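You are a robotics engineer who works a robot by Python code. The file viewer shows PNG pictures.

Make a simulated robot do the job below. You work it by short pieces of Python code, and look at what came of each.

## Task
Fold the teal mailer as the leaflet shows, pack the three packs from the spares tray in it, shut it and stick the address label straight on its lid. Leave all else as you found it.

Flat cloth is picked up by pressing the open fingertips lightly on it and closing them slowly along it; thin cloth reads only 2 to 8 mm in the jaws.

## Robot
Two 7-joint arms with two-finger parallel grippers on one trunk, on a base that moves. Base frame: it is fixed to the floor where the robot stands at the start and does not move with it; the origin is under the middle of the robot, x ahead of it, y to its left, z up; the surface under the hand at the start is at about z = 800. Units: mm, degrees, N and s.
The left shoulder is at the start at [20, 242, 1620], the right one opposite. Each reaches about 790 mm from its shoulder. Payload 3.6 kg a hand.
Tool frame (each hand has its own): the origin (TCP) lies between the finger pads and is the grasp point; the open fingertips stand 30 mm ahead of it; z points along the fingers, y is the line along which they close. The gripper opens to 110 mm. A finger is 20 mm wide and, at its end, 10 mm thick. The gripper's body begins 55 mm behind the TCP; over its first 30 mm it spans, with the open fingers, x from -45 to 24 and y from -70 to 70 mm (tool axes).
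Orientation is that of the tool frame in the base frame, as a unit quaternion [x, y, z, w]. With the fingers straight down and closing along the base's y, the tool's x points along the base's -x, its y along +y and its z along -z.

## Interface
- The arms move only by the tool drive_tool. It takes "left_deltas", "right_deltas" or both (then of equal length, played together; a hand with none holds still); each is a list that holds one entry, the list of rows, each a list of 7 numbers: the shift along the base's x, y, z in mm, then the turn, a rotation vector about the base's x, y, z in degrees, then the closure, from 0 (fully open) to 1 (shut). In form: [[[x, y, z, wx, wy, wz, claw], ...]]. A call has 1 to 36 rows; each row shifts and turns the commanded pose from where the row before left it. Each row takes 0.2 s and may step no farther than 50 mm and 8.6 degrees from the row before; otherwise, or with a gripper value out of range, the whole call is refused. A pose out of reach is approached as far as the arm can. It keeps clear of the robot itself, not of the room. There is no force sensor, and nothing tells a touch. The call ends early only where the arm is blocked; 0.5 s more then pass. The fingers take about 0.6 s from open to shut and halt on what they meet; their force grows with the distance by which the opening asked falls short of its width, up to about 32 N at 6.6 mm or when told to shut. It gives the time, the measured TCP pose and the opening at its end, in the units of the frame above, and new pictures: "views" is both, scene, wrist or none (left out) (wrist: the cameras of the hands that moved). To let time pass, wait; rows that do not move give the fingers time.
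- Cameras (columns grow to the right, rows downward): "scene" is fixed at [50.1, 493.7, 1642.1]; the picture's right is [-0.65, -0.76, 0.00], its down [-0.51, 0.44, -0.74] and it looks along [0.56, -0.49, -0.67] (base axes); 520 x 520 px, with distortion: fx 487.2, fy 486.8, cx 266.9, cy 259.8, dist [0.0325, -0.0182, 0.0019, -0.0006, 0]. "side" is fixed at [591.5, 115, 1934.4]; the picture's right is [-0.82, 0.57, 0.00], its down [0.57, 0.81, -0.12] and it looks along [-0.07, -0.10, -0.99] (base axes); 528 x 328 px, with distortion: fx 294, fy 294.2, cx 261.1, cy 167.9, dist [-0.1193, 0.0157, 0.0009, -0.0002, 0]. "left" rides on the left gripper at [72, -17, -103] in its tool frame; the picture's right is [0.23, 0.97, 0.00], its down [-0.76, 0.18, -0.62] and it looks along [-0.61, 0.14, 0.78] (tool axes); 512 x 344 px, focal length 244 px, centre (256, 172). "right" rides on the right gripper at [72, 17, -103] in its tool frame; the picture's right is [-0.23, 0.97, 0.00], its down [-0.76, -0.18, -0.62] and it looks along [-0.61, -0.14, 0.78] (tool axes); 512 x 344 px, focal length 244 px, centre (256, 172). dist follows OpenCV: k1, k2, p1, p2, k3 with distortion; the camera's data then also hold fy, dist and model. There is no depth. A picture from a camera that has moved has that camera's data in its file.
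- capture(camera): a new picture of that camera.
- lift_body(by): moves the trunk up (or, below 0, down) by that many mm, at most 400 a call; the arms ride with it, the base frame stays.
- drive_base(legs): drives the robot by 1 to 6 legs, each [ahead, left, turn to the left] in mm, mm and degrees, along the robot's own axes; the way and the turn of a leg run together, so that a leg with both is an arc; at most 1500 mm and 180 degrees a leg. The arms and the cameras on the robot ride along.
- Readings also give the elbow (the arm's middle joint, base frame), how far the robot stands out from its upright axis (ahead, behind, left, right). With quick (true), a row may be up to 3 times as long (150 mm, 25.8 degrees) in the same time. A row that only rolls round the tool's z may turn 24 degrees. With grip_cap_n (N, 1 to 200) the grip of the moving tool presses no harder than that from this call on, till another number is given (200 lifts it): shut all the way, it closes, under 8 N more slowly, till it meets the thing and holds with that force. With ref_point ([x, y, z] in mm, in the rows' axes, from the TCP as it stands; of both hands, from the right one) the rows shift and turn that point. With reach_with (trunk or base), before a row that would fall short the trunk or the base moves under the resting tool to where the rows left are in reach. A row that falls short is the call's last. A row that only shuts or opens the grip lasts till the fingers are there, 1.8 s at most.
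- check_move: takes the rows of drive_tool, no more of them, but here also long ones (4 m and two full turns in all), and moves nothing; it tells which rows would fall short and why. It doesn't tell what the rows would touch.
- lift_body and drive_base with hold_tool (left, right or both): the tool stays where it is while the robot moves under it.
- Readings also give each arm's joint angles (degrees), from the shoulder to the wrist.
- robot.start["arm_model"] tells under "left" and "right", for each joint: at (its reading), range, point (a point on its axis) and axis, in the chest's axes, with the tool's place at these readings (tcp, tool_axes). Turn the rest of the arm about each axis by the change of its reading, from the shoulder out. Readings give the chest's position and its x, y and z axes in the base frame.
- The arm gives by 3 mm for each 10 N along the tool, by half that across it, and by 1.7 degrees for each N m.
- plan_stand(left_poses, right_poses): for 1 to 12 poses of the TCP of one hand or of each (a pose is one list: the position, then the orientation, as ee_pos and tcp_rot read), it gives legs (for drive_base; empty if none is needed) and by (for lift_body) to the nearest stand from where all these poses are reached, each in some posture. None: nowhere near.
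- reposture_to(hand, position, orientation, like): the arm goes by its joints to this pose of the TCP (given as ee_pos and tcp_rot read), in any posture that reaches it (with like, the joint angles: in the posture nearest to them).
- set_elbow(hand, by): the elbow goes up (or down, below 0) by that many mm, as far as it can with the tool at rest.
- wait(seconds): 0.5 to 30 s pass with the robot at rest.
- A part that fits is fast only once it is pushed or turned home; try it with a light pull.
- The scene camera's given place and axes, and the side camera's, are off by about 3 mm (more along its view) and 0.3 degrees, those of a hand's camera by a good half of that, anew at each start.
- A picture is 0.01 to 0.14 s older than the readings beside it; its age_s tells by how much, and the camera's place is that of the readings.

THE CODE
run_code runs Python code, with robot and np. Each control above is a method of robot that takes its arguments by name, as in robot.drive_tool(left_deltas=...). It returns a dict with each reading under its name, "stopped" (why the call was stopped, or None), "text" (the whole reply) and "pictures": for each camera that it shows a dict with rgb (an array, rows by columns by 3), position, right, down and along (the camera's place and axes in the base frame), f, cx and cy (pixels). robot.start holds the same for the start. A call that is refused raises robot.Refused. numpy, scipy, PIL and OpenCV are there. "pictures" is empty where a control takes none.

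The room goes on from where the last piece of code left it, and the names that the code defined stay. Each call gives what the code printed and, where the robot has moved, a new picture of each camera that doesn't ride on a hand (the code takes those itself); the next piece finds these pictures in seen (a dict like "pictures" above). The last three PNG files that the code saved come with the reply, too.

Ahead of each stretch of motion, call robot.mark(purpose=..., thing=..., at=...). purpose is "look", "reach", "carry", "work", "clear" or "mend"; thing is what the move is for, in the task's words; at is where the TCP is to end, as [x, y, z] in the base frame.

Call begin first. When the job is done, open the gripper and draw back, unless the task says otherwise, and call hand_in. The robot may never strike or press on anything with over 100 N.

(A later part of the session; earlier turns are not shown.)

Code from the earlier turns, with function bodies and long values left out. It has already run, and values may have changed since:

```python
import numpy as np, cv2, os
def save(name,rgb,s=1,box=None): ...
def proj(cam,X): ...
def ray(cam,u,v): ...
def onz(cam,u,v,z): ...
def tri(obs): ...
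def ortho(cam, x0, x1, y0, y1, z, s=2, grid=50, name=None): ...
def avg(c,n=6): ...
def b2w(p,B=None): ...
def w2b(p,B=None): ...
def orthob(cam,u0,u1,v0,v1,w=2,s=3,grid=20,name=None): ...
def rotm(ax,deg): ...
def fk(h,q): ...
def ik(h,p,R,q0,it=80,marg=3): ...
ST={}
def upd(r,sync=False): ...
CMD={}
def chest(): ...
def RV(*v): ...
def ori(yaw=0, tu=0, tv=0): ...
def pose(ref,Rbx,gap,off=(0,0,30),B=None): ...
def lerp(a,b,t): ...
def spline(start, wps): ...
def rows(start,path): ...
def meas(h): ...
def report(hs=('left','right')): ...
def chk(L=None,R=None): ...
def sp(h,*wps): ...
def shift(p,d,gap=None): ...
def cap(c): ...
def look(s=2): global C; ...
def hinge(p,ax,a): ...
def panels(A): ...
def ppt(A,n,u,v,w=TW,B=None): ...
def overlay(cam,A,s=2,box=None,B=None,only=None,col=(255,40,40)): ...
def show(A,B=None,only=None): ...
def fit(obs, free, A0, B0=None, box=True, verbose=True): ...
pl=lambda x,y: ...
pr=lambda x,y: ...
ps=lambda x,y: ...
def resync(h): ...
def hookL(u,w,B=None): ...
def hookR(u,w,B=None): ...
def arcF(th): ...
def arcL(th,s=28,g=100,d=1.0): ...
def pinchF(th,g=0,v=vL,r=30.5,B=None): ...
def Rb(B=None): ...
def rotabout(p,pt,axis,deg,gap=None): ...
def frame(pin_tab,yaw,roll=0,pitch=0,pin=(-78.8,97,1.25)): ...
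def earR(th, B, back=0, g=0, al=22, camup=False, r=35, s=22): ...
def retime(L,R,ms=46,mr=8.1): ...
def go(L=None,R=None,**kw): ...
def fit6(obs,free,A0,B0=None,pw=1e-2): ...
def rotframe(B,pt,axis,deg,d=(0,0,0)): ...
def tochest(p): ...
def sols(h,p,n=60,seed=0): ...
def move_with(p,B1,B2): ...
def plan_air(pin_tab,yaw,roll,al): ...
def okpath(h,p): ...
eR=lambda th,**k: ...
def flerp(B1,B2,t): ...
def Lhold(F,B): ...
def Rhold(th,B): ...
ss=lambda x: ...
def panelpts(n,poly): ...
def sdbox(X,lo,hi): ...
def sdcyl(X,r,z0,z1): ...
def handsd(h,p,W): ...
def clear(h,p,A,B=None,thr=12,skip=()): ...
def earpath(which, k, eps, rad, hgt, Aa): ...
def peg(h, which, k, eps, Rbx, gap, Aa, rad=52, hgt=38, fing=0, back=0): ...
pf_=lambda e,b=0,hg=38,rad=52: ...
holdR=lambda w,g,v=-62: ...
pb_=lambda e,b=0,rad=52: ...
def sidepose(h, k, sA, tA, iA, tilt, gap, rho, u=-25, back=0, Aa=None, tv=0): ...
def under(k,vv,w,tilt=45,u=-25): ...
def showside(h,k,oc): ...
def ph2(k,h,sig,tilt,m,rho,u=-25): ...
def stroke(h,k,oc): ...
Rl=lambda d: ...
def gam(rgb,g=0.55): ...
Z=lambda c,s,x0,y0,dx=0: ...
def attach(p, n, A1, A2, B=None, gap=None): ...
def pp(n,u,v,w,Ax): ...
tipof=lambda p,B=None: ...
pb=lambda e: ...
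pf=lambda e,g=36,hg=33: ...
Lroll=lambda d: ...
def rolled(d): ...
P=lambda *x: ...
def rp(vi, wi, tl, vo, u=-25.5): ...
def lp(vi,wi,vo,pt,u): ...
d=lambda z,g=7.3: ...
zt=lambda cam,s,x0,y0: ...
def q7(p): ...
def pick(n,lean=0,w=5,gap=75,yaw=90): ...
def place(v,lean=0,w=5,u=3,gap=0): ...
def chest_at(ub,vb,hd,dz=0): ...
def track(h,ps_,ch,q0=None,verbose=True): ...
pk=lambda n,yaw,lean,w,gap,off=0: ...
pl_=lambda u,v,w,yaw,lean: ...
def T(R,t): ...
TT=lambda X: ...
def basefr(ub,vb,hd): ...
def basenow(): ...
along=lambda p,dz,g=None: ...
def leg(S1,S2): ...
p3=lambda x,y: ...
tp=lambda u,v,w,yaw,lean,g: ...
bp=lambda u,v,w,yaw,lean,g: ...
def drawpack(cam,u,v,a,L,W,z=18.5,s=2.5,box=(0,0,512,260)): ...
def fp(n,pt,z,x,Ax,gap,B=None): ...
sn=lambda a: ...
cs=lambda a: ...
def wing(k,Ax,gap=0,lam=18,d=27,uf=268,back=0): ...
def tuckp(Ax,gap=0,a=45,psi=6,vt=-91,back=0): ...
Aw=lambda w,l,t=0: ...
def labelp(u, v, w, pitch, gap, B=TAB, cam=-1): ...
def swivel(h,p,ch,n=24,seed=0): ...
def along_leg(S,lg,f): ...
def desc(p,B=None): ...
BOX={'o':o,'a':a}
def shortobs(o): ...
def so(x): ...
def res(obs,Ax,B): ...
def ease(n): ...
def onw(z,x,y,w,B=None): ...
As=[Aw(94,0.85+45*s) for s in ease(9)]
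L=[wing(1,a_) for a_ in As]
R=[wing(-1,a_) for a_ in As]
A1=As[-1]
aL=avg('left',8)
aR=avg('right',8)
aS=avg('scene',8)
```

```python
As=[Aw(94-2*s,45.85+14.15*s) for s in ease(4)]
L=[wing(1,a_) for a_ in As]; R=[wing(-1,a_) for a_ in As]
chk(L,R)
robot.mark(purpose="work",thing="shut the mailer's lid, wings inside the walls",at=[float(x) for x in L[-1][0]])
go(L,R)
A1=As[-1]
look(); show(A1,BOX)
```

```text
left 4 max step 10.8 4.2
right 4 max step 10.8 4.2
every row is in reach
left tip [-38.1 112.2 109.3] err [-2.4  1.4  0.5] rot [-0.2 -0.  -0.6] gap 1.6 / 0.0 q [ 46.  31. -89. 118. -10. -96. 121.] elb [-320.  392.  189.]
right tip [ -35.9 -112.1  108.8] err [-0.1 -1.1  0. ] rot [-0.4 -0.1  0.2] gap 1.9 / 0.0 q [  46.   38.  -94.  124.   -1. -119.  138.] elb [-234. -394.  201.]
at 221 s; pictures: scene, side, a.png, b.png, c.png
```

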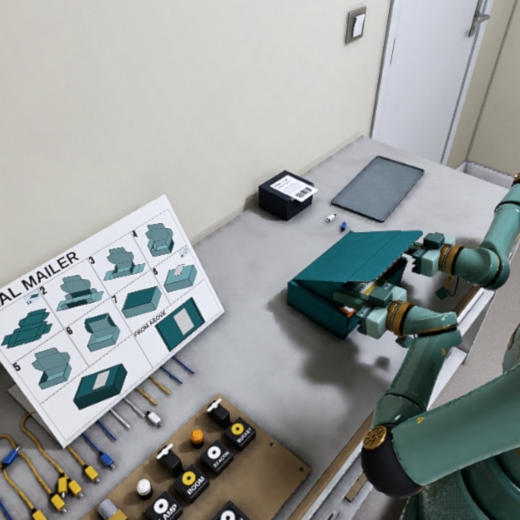

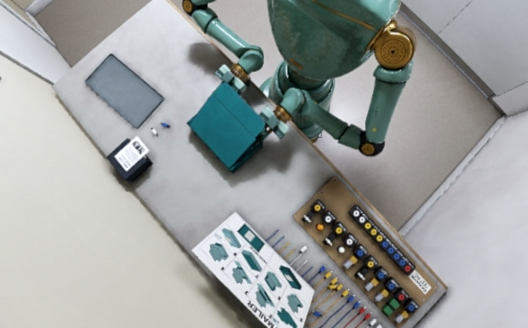

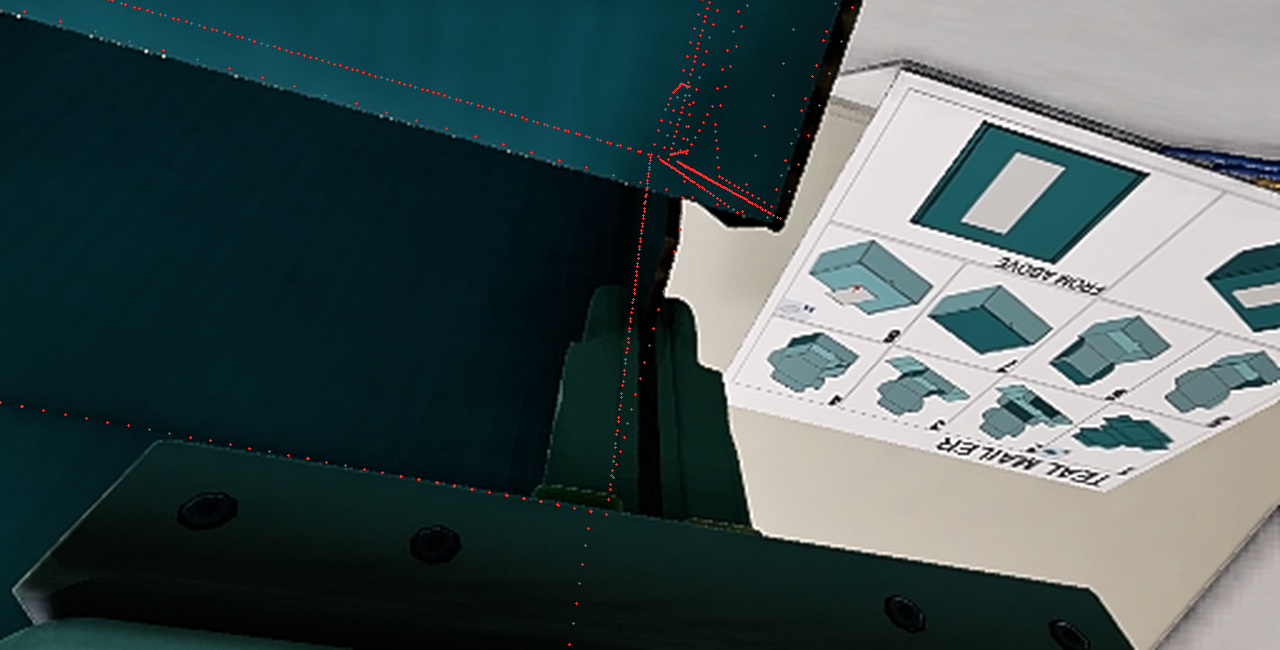

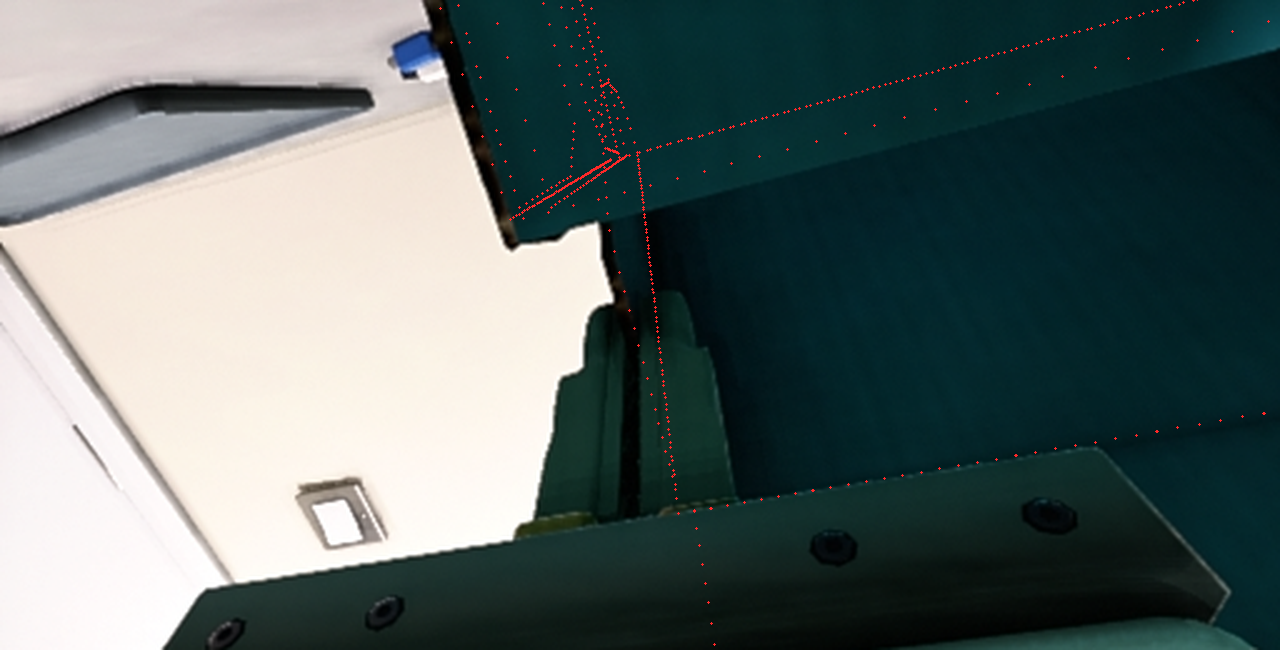

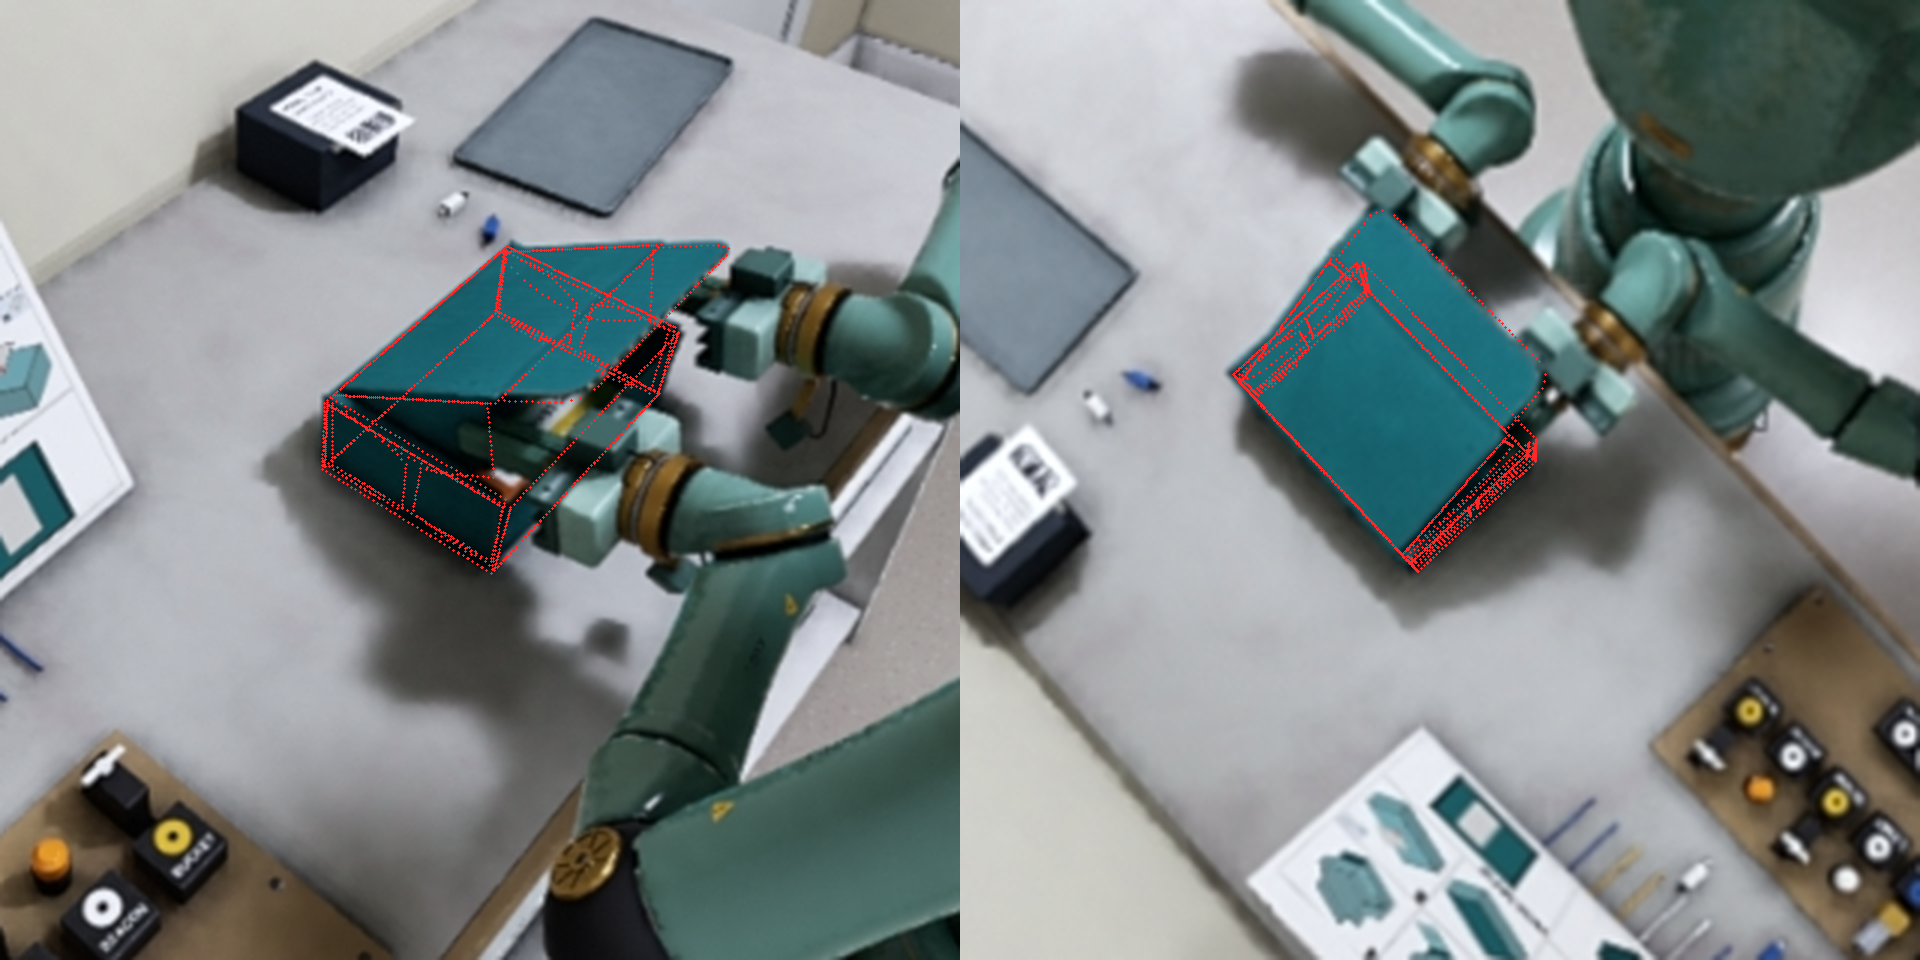

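```python
from scipy.spatial.transform import Rotation as Rot
A1=Aw(90,60,0)
r0=along(CMD['right'],0,14)
r1=along(CMD['right'],-38,18)
tg=tuckp(A1,gap=28,back=40)
print(desc(r1)); print(desc(tg))
print('rot',np.degrees(Rot.from_matrix(tg[1]@r1[1].T).magnitude()), Rb(BOX).T@np.degrees(Rot.from_matrix(tg[1]@r1[1].T).as_rotvec()))
def mid(p,q,s,tip,gap):
    m=lerp(p,q,s)
    return pose(tip,Rb(BOX).T@m[1],gap)
m1=mid(r1,tg,0.2,(-88,-140,128),24)
m2=mid(r1,tg,0.65,(-98,-160,158),28)
R=[r0]+spline(r0,[(r1,3),(m1,4),(m2,7),(tg,6)])
for p in R: print(desc(p)[:34],clear('right',p,A1,BOX,16))
chk(None,R)
```

```text
tip [ -72.9 -110.6  116.6] x[-0.21  0.03 -0.98] y[0.02 1.   0.03] z[ 0.98 -0.01 -0.21] claw 0.836
tip [ -91.4 -130.8  172. ] x[-0.86 -0.1   0.5 ] y[ 0.5  -0.    0.87] z[-0.09  0.99  0.05] claw 0.745
rot 133.86933015060654 [91.56 84.77 48.49]
tip [ -35.8 -111.1  108.7] x[-0.21 f+/lid:16 mot/tuck:8 f+/wR:6 f-/wR:4
tip [ -44.7 -110.4  110. ] x[-0.21 mot/tuck:12 f+/wR:7 f-/wR:4
tip [ -61.9 -109.7  113.1] x[-0.21 f+/wR:10 f-/wR:7
tip [ -72.9 -110.6  116.6] x[-0.21 
tip [ -76.4 -115.8  119.7] x[-0.24 
tip [ -80.5 -124.4  122.3] x[-0.32 
tip [ -84.7 -133.4  125.1] x[-0.41 
tip [ -88. -140.  128.] x[-0.5   0 
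tip [ -90.3 -144.6  131.6] x[-0.59 
tip [ -92.3 -149.1  136.1] x[-0.67 
tip [ -93.9 -153.2  141.2] x[-0.75 
tip [ -95.3 -156.7  146.4] x[-0.82 
tip [ -96.5 -159.3  151.4] x[-0.88 
tip [ -97.4 -160.5  155.4] x[-0.92 
tip [ -98. -160.  158.] x[-0.95  0 
tip [ -98.  -156.6  160. ] x[-0.97 
tip [ -97.1 -150.6  162.8] x[-0.96 
tip [ -95.5 -143.7  166. ] x[-0.94 
tip [ -93.7 -137.3  168.9] x[-0.91 
tip [ -92.1 -132.6  171.2] x[-0.88 
tip [ -91.4 -130.8  172. ] x[-0.86 
right 21 max step 17.5 10.3
right hand would fall short: row 8, 9, 10, 11, 12, 13, 14, 15, 16 (row 8: joint 4 at its end (1 is at the shoulder); short by 6.0 mm and 4.0 degrees; another posture of the arm reaches the last pose; with reach_with the robot looks for a place from which the rows are in reach)
at 221 s; pictures: scene, side
```

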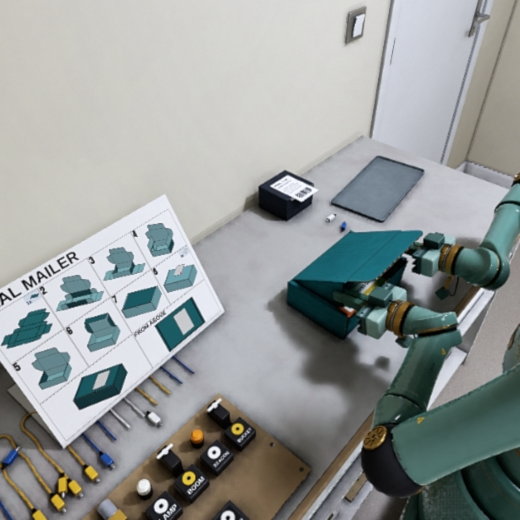

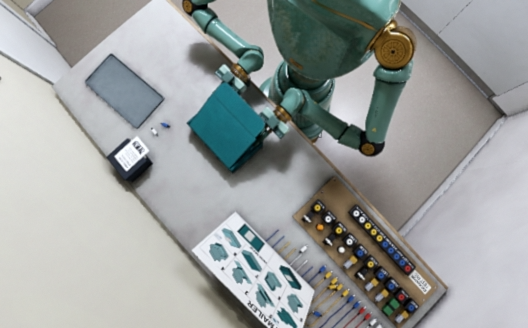

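```python
def ypr(yaw,pit,roll):
    # z = heading yaw (from +u towards +v), pitched down by pit; roll 0: tool x down
    z=np.array([cs(yaw)*cs(pit),sn(yaw)*cs(pit),-sn(pit)])
    x0=np.array([0,0,-1.0]); x0=x0-z*(x0@z); x0/=np.linalg.norm(x0)
    x=Rot.from_rotvec(np.radians(roll)*z).apply(x0)
    return np.c_[x,np.cross(z,x),z]
def toypr(p,B=None):
    M=Rb(B or BOX).T@p[1]; z=M[:,2]
    yaw=np.degrees(np.arctan2(z[1],z[0])); pit=-np.degrees(np.arcsin(z[2]))
    M0=ypr(yaw,pit,0); roll=np.degrees(np.arctan2(M[:,0]@M0[:,1],M[:,0]@M0[:,0]))
    return np.array([yaw,pit,roll])
print(toypr(r1),toypr(tg))
y1,y2=toypr(r1),toypr(tg)
from scipy.interpolate import PchipInterpolator as PC
def path(keys,n):
    # keys: (s, tip(3), ypr(3), gap)
    S=[k[0] for k in keys]; V=np.array([list(k[1])+list(k[2])+[k[3]] for k in keys],float)
    f=PC(S,V,axis=0); out=[]
    for s in np.linspace(S[0],S[-1],n+1)[1:]:
        v=f(s); out.append(pose(v[:3],ypr(*v[3:6]),v[6]))
    return out
t0=tipof(r0); y0=toypr(r0)
keys=[(0,t0,y0,14),(3,(-68,-113,115),(2,10,2),18),(6,(-80,-135,124),(16,5,14),24),(13,(-90,-158,152),(58,0,64),28),(21,tipof(tg),y2,28)]
R=[r0]+path(keys,21)
for p in R: print(desc(p)[:26],toypr(p),clear('right',p,A1,BOX,16))
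chk(None,R)
```

```text
[-0.63 12.01  1.77] [ 95.2   -3.   119.86]
tip [ -35.8 -111.1  108.7] [-0.63 12.01  1.77] f+/lid:16 mot/tuck:8 f+/wR:6 f-/wR:4
tip [ -49.1 -111.3  110.5] [-0.28 11.62  1.8 ] mot/tuck:15 f+/wR:7 f-/wR:5
tip [ -60.2 -112.   112.6] [ 0.66 10.91  1.87] f+/wR:8 f-/wR:8
tip [ -68. -113.  115.] x[ [ 2. 10.  2.] f+/wR:13 f-/wR:14
tip [ -73.2 -118.2  117.7] [5.14 8.51 4.08] 
tip [ -77.2 -127.4  120.7] [10.4   6.55  8.73] 
tip [ -80. -135.  124.] x[ [16.  5. 14.] 
tip [ -82.2 -139.8  127.6] [21.48  4.01 19.54] 
tip [ -84.1 -144.4  131.7] [27.45  3.13 26.07] 
tip [ -85.9 -148.7  136. ] [33.73  2.36 33.33] 
tip [ -87.4 -152.5  140.4] [40.12  1.68 41.03] 
tip [ -88.6 -155.4  144.7] [46.42  1.06 48.9 ] 
tip [ -89.5 -157.3  148.6] [52.45  0.51 56.65] 
tip [ -90. -158.  152.] x[ [58. -0. 64.] 
tip [ -90.3 -157.6  155. ] [63.19 -0.49 71.05] 
tip [ -90.6 -156.4  158. ] [68.25 -0.95 78.09] 
tip [ -90.8 -154.3  160.8] [73.16 -1.39 85.1 ] 
tip [ -91.  -151.4  163.4] [77.92 -1.8  92.1 ] 
tip [ -91.2 -147.6  165.9] [82.52 -2.17 99.07] 
tip [ -91.3 -142.9  168.1] [ 86.94  -2.5  106.02] 
tip [ -91.4 -137.3  170.2] [ 91.17  -2.77 112.96] 
tip [ -91.4 -130.8  172. ] [ 95.2   -3.   119.86] 
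right 22 max step 13.5 10.0
every row is in reach
at 221 s; pictures: scene, side
```

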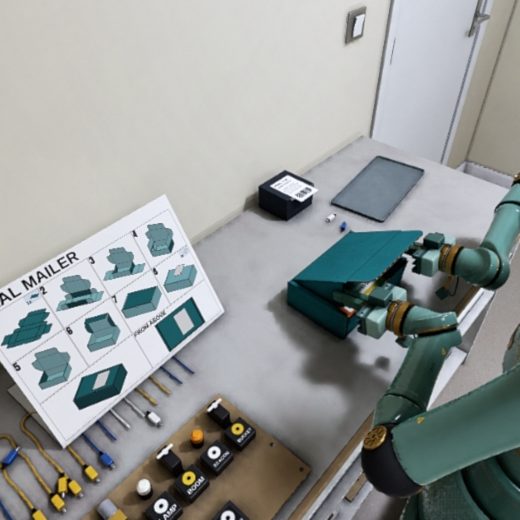

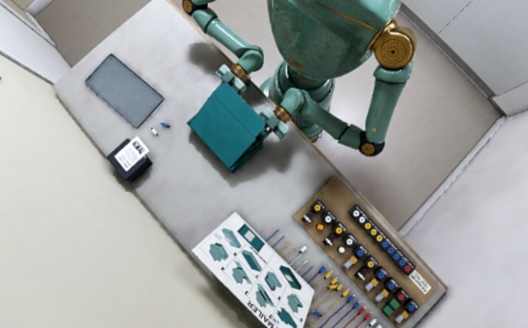

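```python
Rall=R[1::2]+[tuckp(A1)]+[tuckp(Aw(90,60,t)) for t in np.linspace(0,103,9)[1:]]+[tuckp(Aw(90,68,103)),tuckp(Aw(90,68,103),gap=6,back=40)]
chk(None,Rall)
print(ST["right joints allow a turn about the tool's z of"])
```

```text
right 22 max step 40.0 19.8
every row is in reach
[110.0, -360.0]
at 221 s; pictures: scene, side
```

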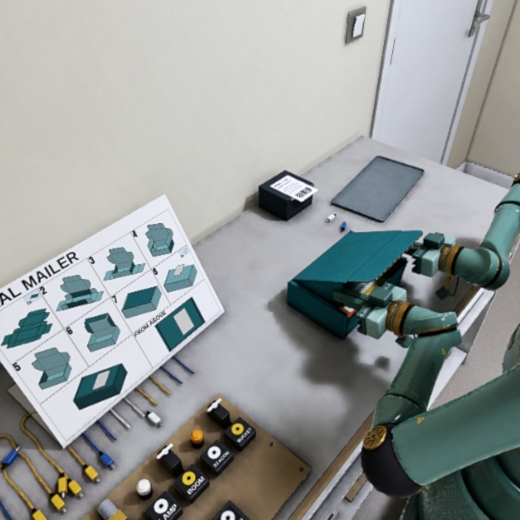

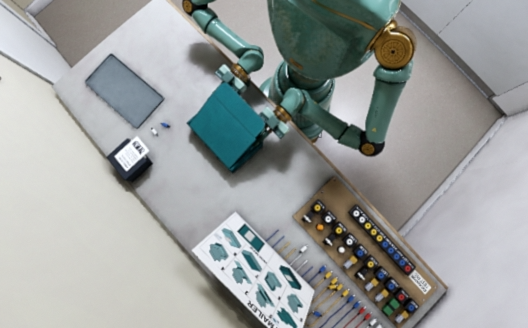

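```python
robot.mark(purpose="reach",thing="the mailer lid's tuck flap",at=[float(x) for x in R[-1][0]])
go(None,R)
look(); show(A1,BOX)
```

```text
right tip [ -93.2 -131.1  172.7] err [-1.8 -0.3  0.7] rot [0.1 0.2 0.1] gap 28.0 / 28.0 q [ 25.  58. -42.  98. -42.  72. 172.] elb [-310. -491.  244.]
at 228 s; pictures: scene, side, a.png, b.png, c.png
```

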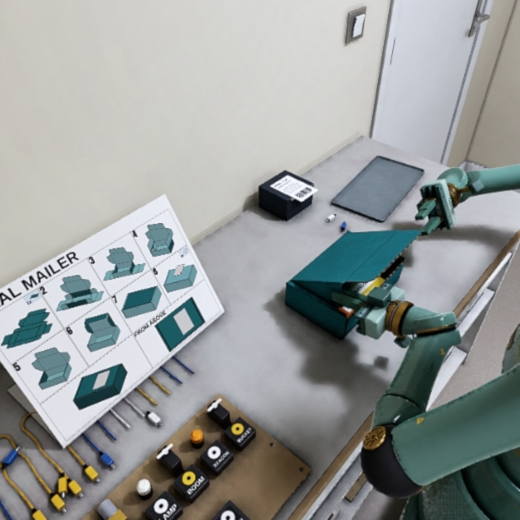

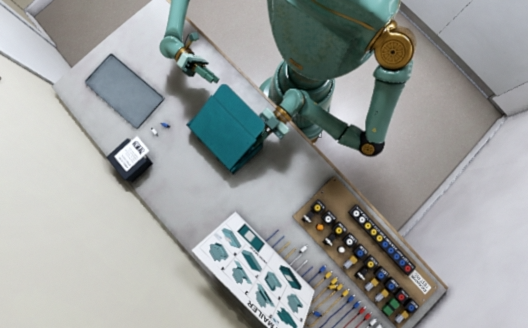

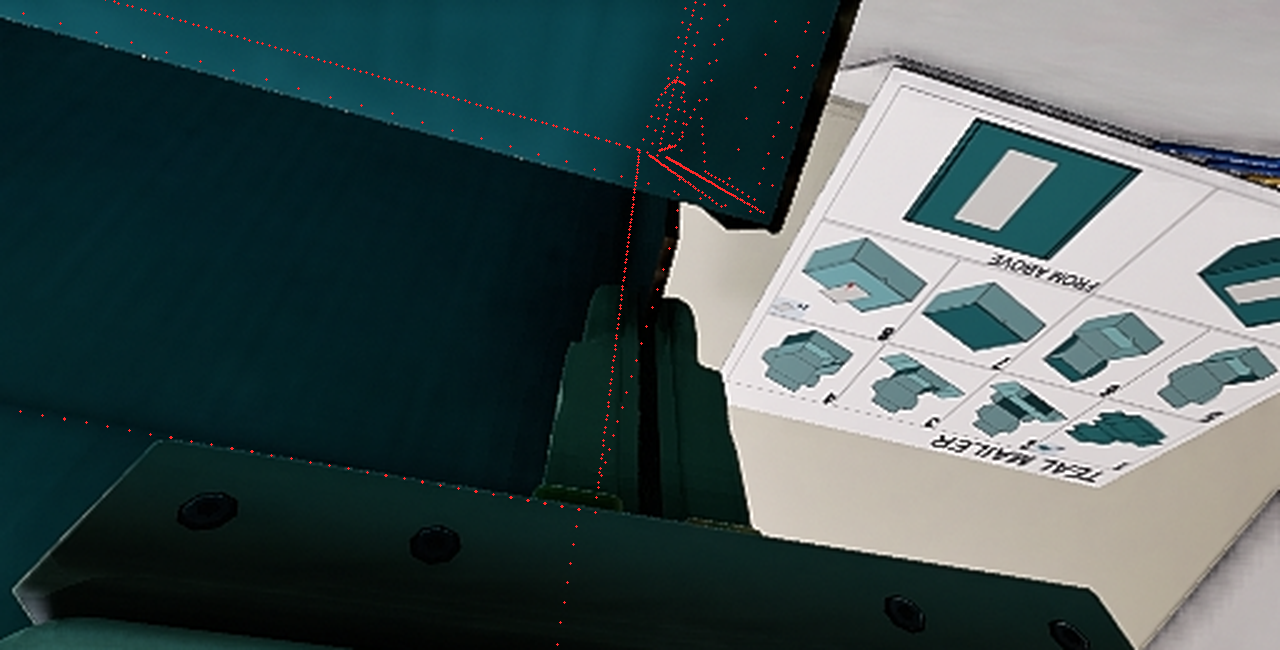

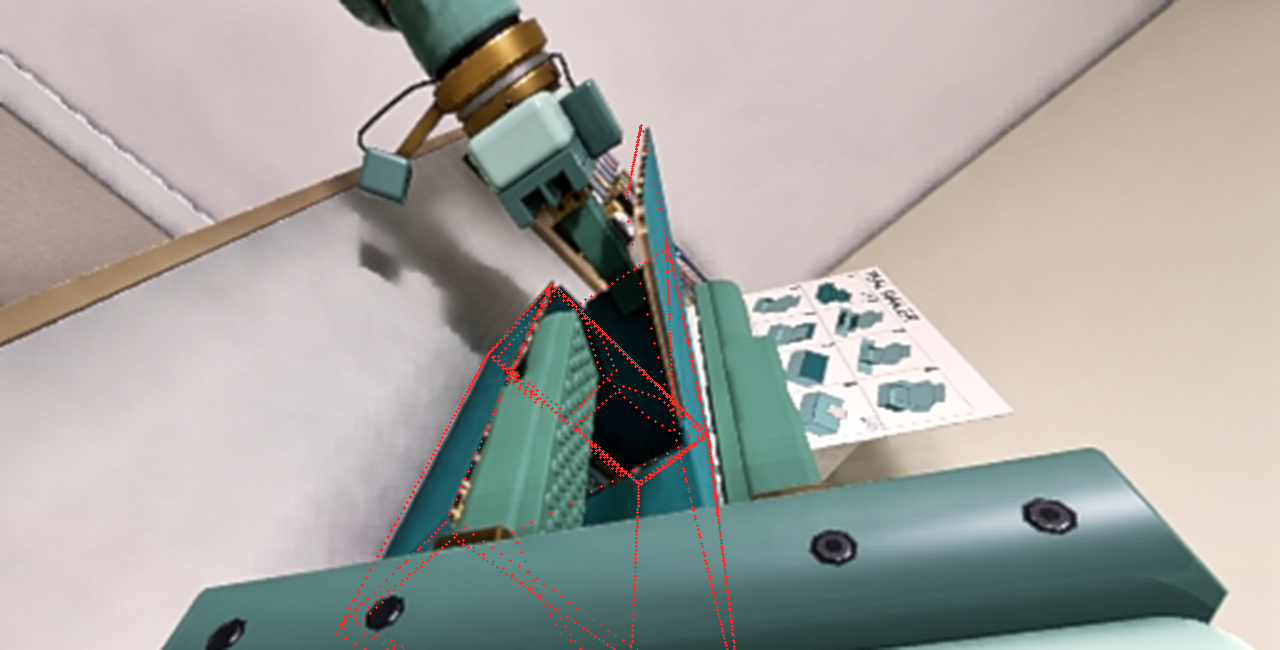

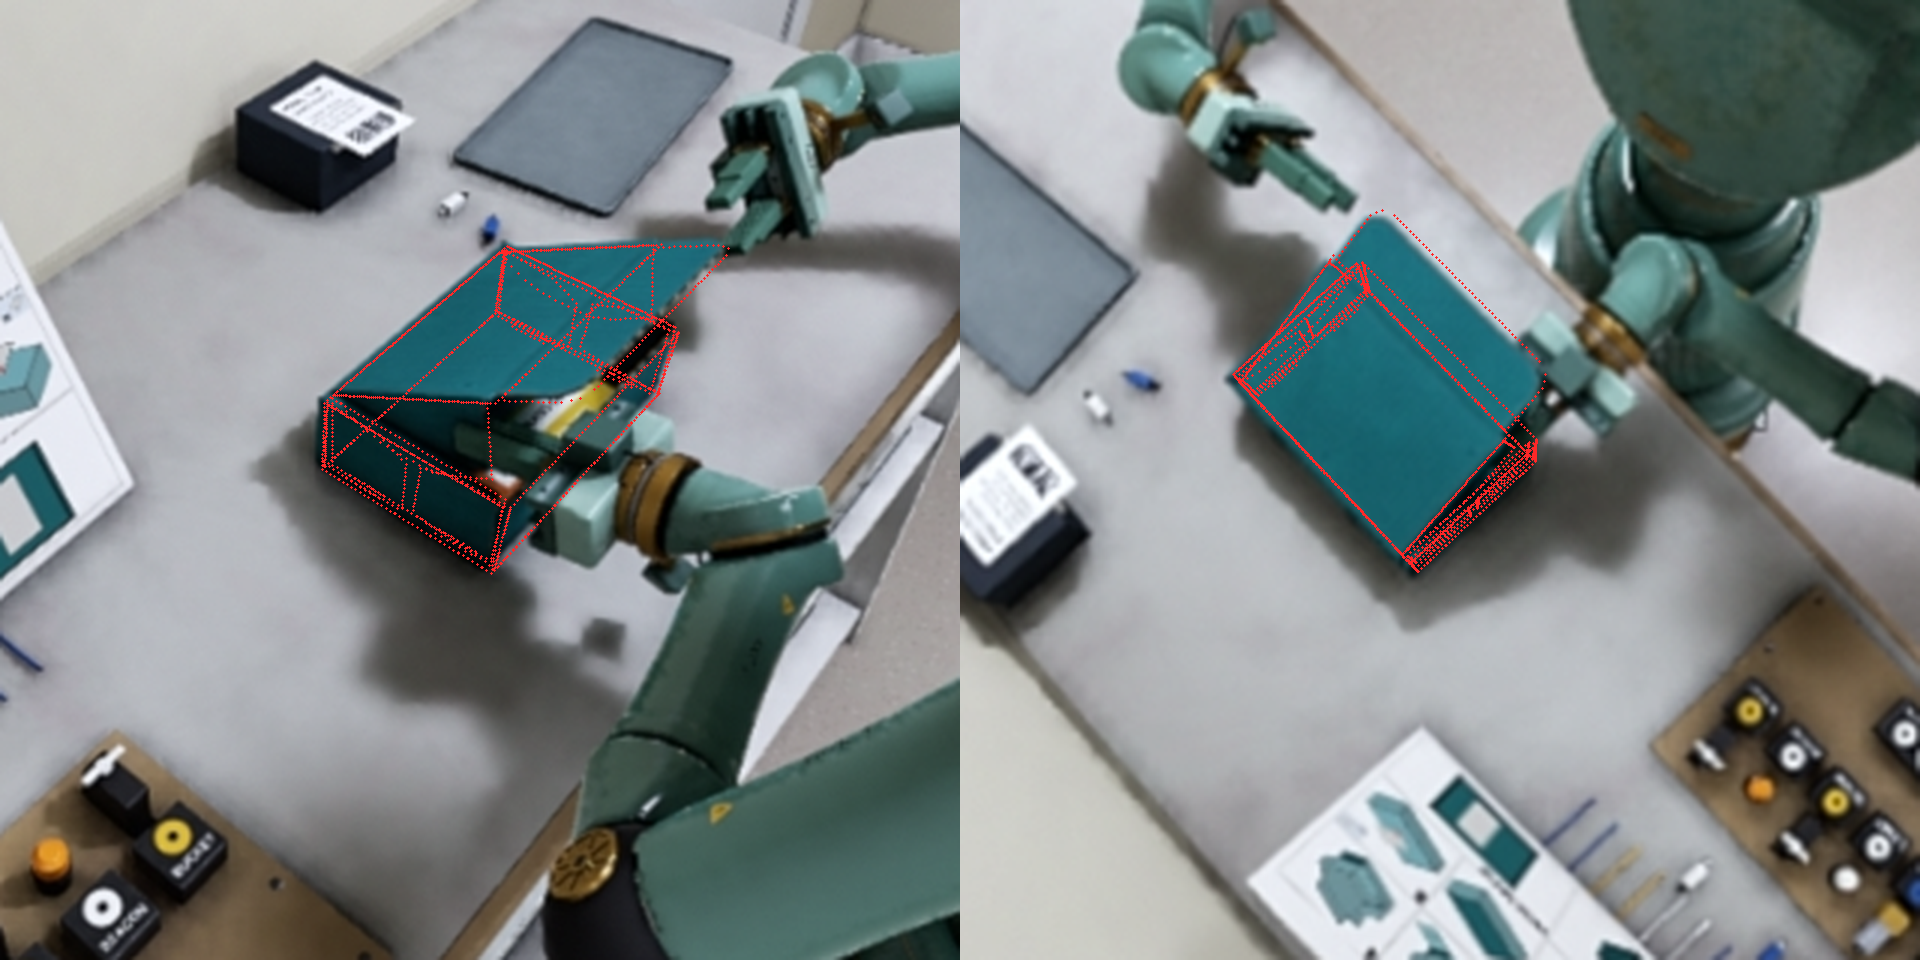

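```python
report()
print(ST['chest position'],ST['chest axes'],ST['robot x, y, heading'])
aR=avg('right',8); aS=avg('scene',8); aD=avg('side',8)
save('a.png',gam(aR['rgb'],0.55),5,(140,30,340,230)); save('b.png',gam(aS['rgb'],0.6),7,(275,205,430,350)); save('c.png',gam(aD['rgb'],0.6),10,(178,70,283,185))
```

```text
left tip [-35.6 113.4 107.9] err [ 0.1  2.3 -0.9] rot [ 0.1 -0.1  0.1] gap 1.5 / 0.0 q [ 45.  31. -89. 118. -10. -96. 121.] elb [-317.  391.  188.]
right tip [ -93.2 -131.1  172.7] err [-1.8 -0.3  0.7] rot [0.1 0.2 0.1] gap 28.0 / 28.0 q [ 25.  58. -42.  98. -42.  72. 172.] elb [-310. -491.  244.]
[89.5, -261.0, 1210.8] [[0.9543, 0.2705, -0.1269], [-0.2727, 0.9621, 0.0001], [0.1221, 0.0345, 0.9919]] [42.7, -269.5, 15.7]
at 228 s; pictures: a.png, b.png, c.png
```

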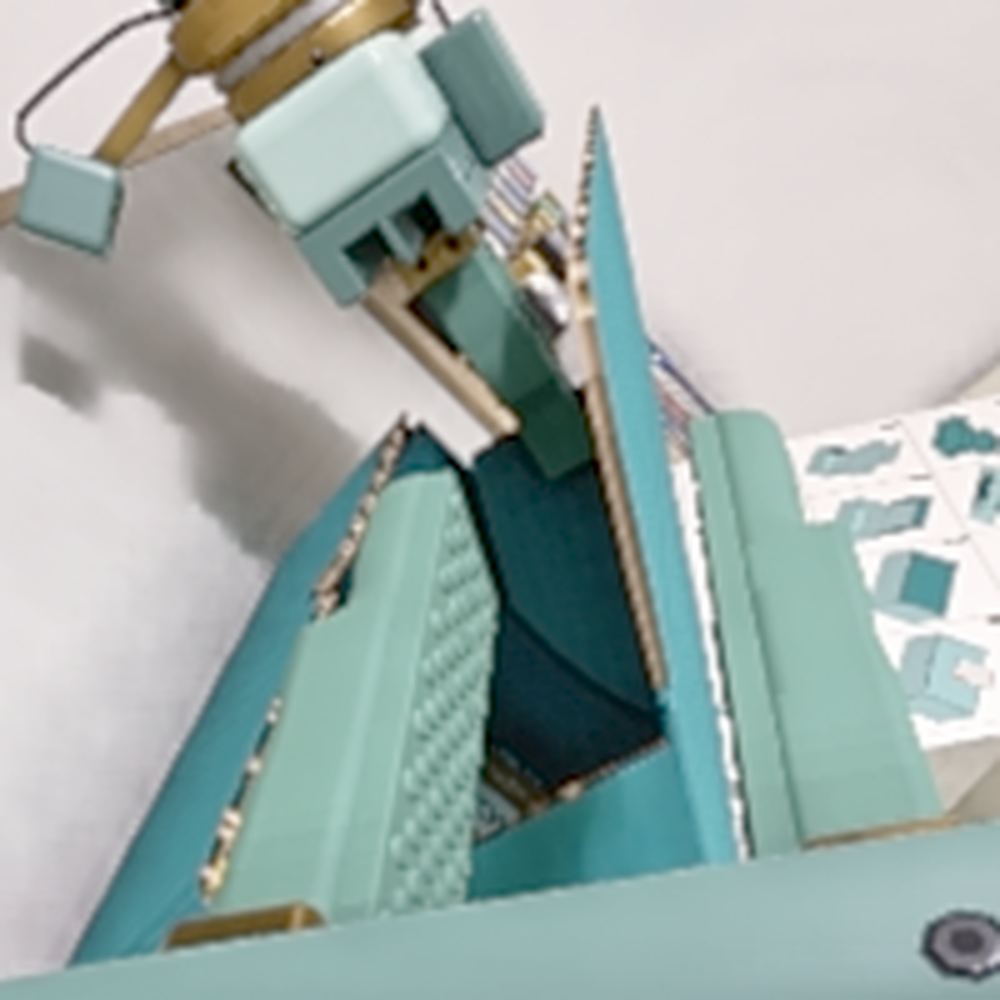

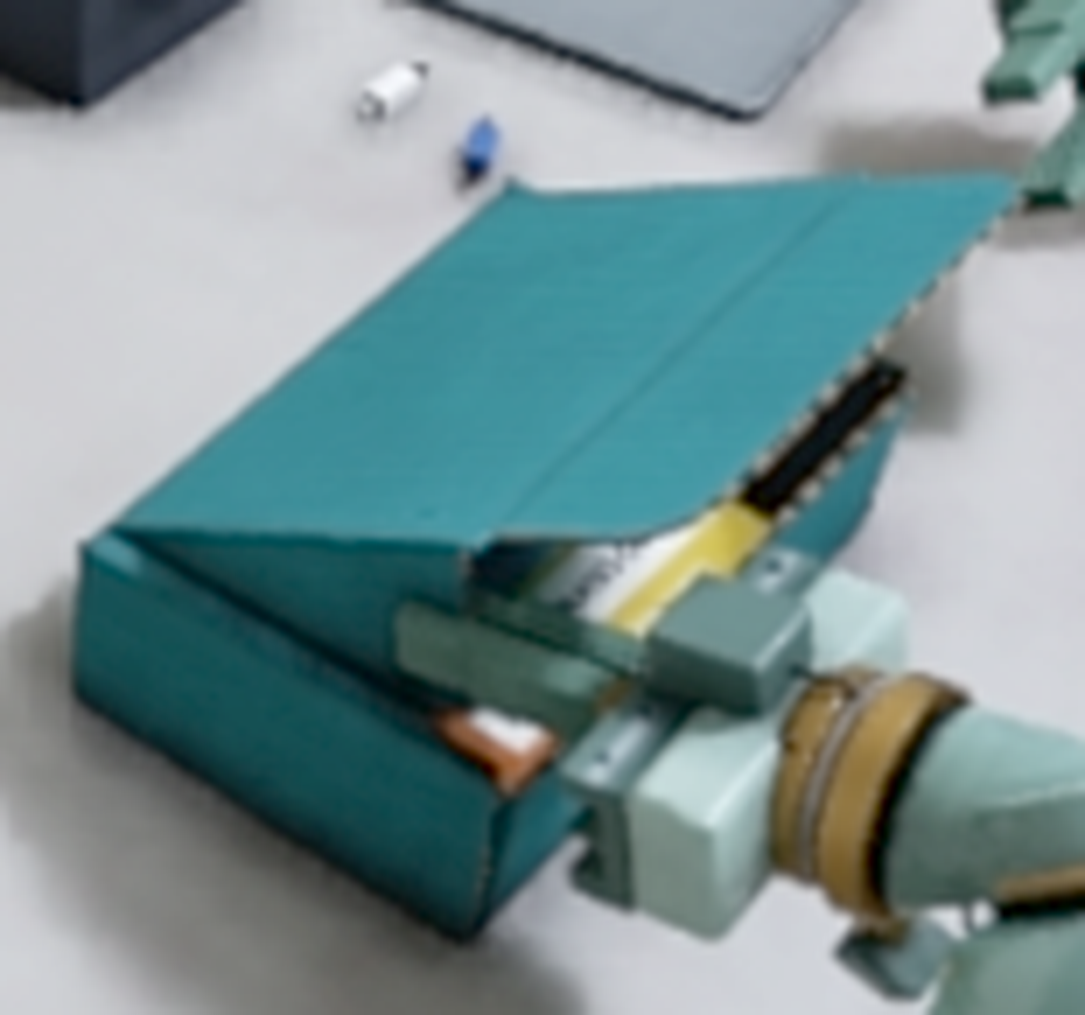

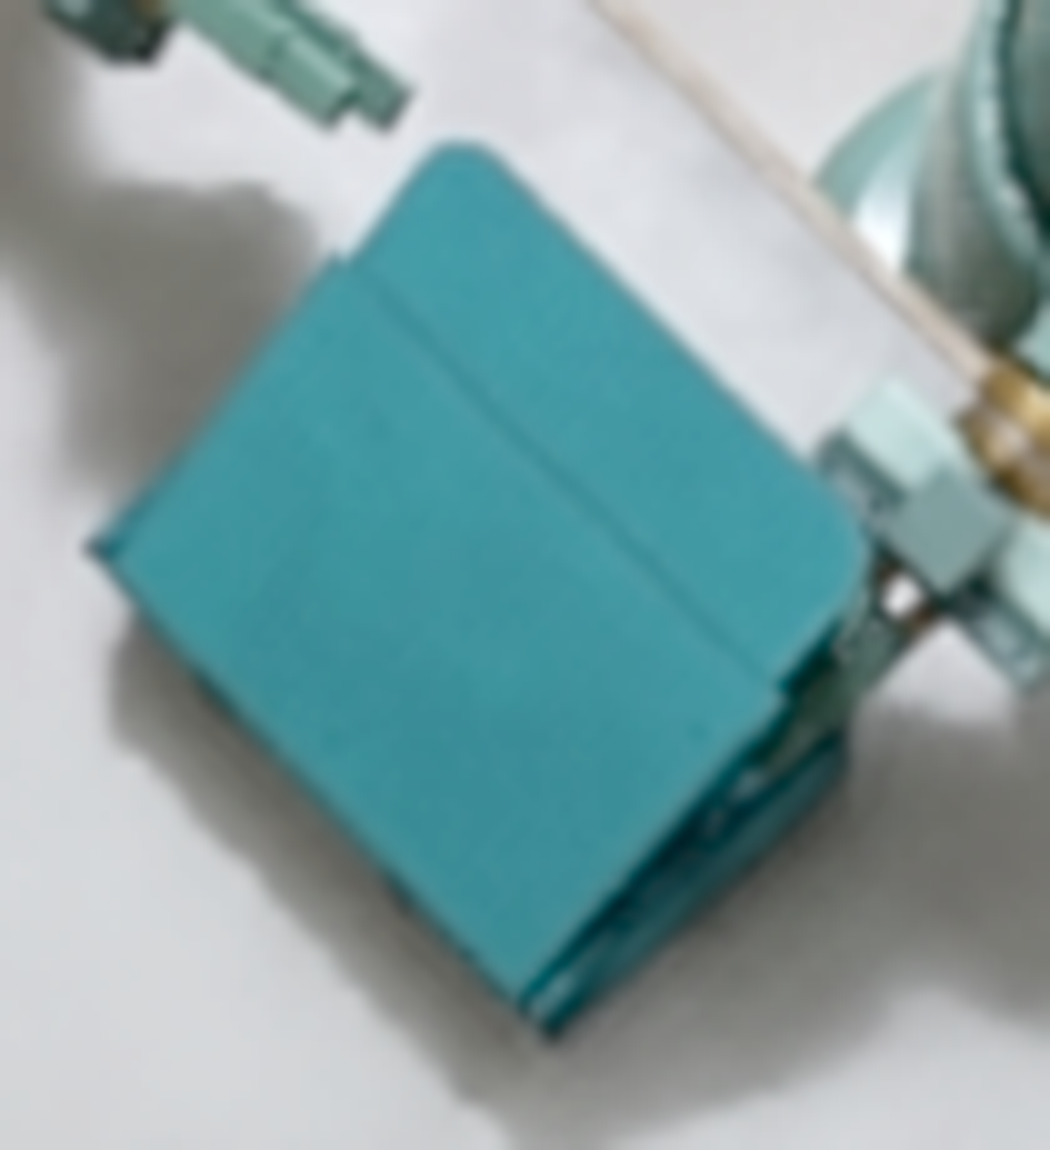

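```python
def O(z,x,y,*rest):
    o=z(x,y); return (o[0],np.array(np.ravel(o[1:]),float),*rest)
zs=zt(aS,7,275,205); zd=zt(aD,10,178,70); zr=zt(aR,5,140,30)
oF=[O(zs,82,543,'sL',78.5,195,0),O(zs,75,690,'sL',78.5,122.7,0),O(zs,462,942,'sL',-78.5,122.7,0),O(zs,512,180,'sR',78.5,-195,0),O(zs,490,547,'lid',307,110,0),O(zs,860,178,'lid',307,-112,0),
    O(zd,87,545,'sR',78.5,-195,0),O(zd,550,1040,'sL',78.5,195,0),O(zd,335,258,'lid',307,-112,0),O(zd,785,695,'lid',307,112,0)]
Af=Aw(90,60,0); Af['F']=85.5
rf=fit(oF,['lid'],Af)
oR=[O(zr,405,417,'F',-151.3,119.3,1.2),O(zr,663,690,'tuck',307,-108,1.2),O(zr,668,742,'wR',300,-113,1.2),O(zr,480,457,'wL',277,176,1.2),O(zr,283,555,'F',-78.8,122,0),O(zr,645,340,'lid',307,112,0)]
rr=fit(oR,['lid'],Af)
print(res(oR,Af,BOX))
for B_,A_ in (rf,rr):
    X=b2w(pp('tuck',352,-91,1.25,A_),B_); print(w2b(X,BOX), A_['lid'])
print(tipof(tuckp(A1)))
```

```text
box in table frame [ 37.3 -41.4] yaw 1.12 {'lid': np.float64(61.0)} res mm [[-1.3, 2.1], [-0.8, 4.5], [1.6, 0.3], [-2.8, 0.1], [-2.0, -0.2], [0.6, 0.5], [-0.2, 0.2], [-4.4, -7.8], [1.3, -2.8], [-2.0, -0.1]]
box in table frame [ 34.3 -36.9] yaw 0.44 {'lid': np.float64(59.6)} res mm [[1.2, 0.7], [0.3, 0.1], [-0.2, -0.2], [-2.5, 0.1], [0.2, 0.9], [0.6, -4.3]]
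[[-1.3, -0.4], [-3.1, 0.9], [-3.6, 0.7], [-3.8, -0.3], [-2.0, 0.0], [-1.9, -3.6]]
[-89.98 -92.49 171.09] 60.98666686377398
[-91.56 -86.92 175.45] 59.555179114622746
[-95.  -91.  174.1]
at 228 s; pictures: none, as the robot has not moved
```

```python
BOXw=dict(BOX)
BOX={'o':rr[0]['o'].copy(),'a':rr[0]['a']+0.1}; BOX['o']=b2w([0.8,0,0],BOX)
A1=Aw(90,59.8,0)
TK=dict(a=43,psi=5,vt=-92)
g1=tuckp(A1,gap=22,**TK)
R=sp('right',(g1,3))+[g1,tuckp(A1,gap=0,**TK)]
for p in R: print(desc(p)[:26],clear('right',p,A1,BOX,12))
chk(None,R)
robot.mark(purpose="reach",thing="the mailer lid's tuck flap",at=[float(x) for x in g1[0]])
go(None,R)
look(); show(A1,BOX)
```

```text
tip [ -94.4 -123.6  172.4] 
tip [ -93.4 -103.1  173.3] f+/tuck:10 f-/tuck:11
tip [-92.9 -92.  173.7] x[ f+/tuck:10 f-/tuck:10
tip [-92.9 -92.  173.7] x[ f+/tuck:10 f-/tuck:10
tip [-92.9 -92.  173.7] x[ f+/tuck:-1 f-/tuck:-1
right 5 max step 20.6 0.6
every row is in reach
right tip [-92.5 -92.3 174. ] err [ 0.5 -0.3  0.2] rot [ 0.1 -0.1  0. ] gap 1.8 / 0.0 q [ 36.  58. -56. 101. -34.  61. 172.] elb [-285. -489.  251.]
at 230 s; pictures: scene, side, a.png, b.png, c.png
```

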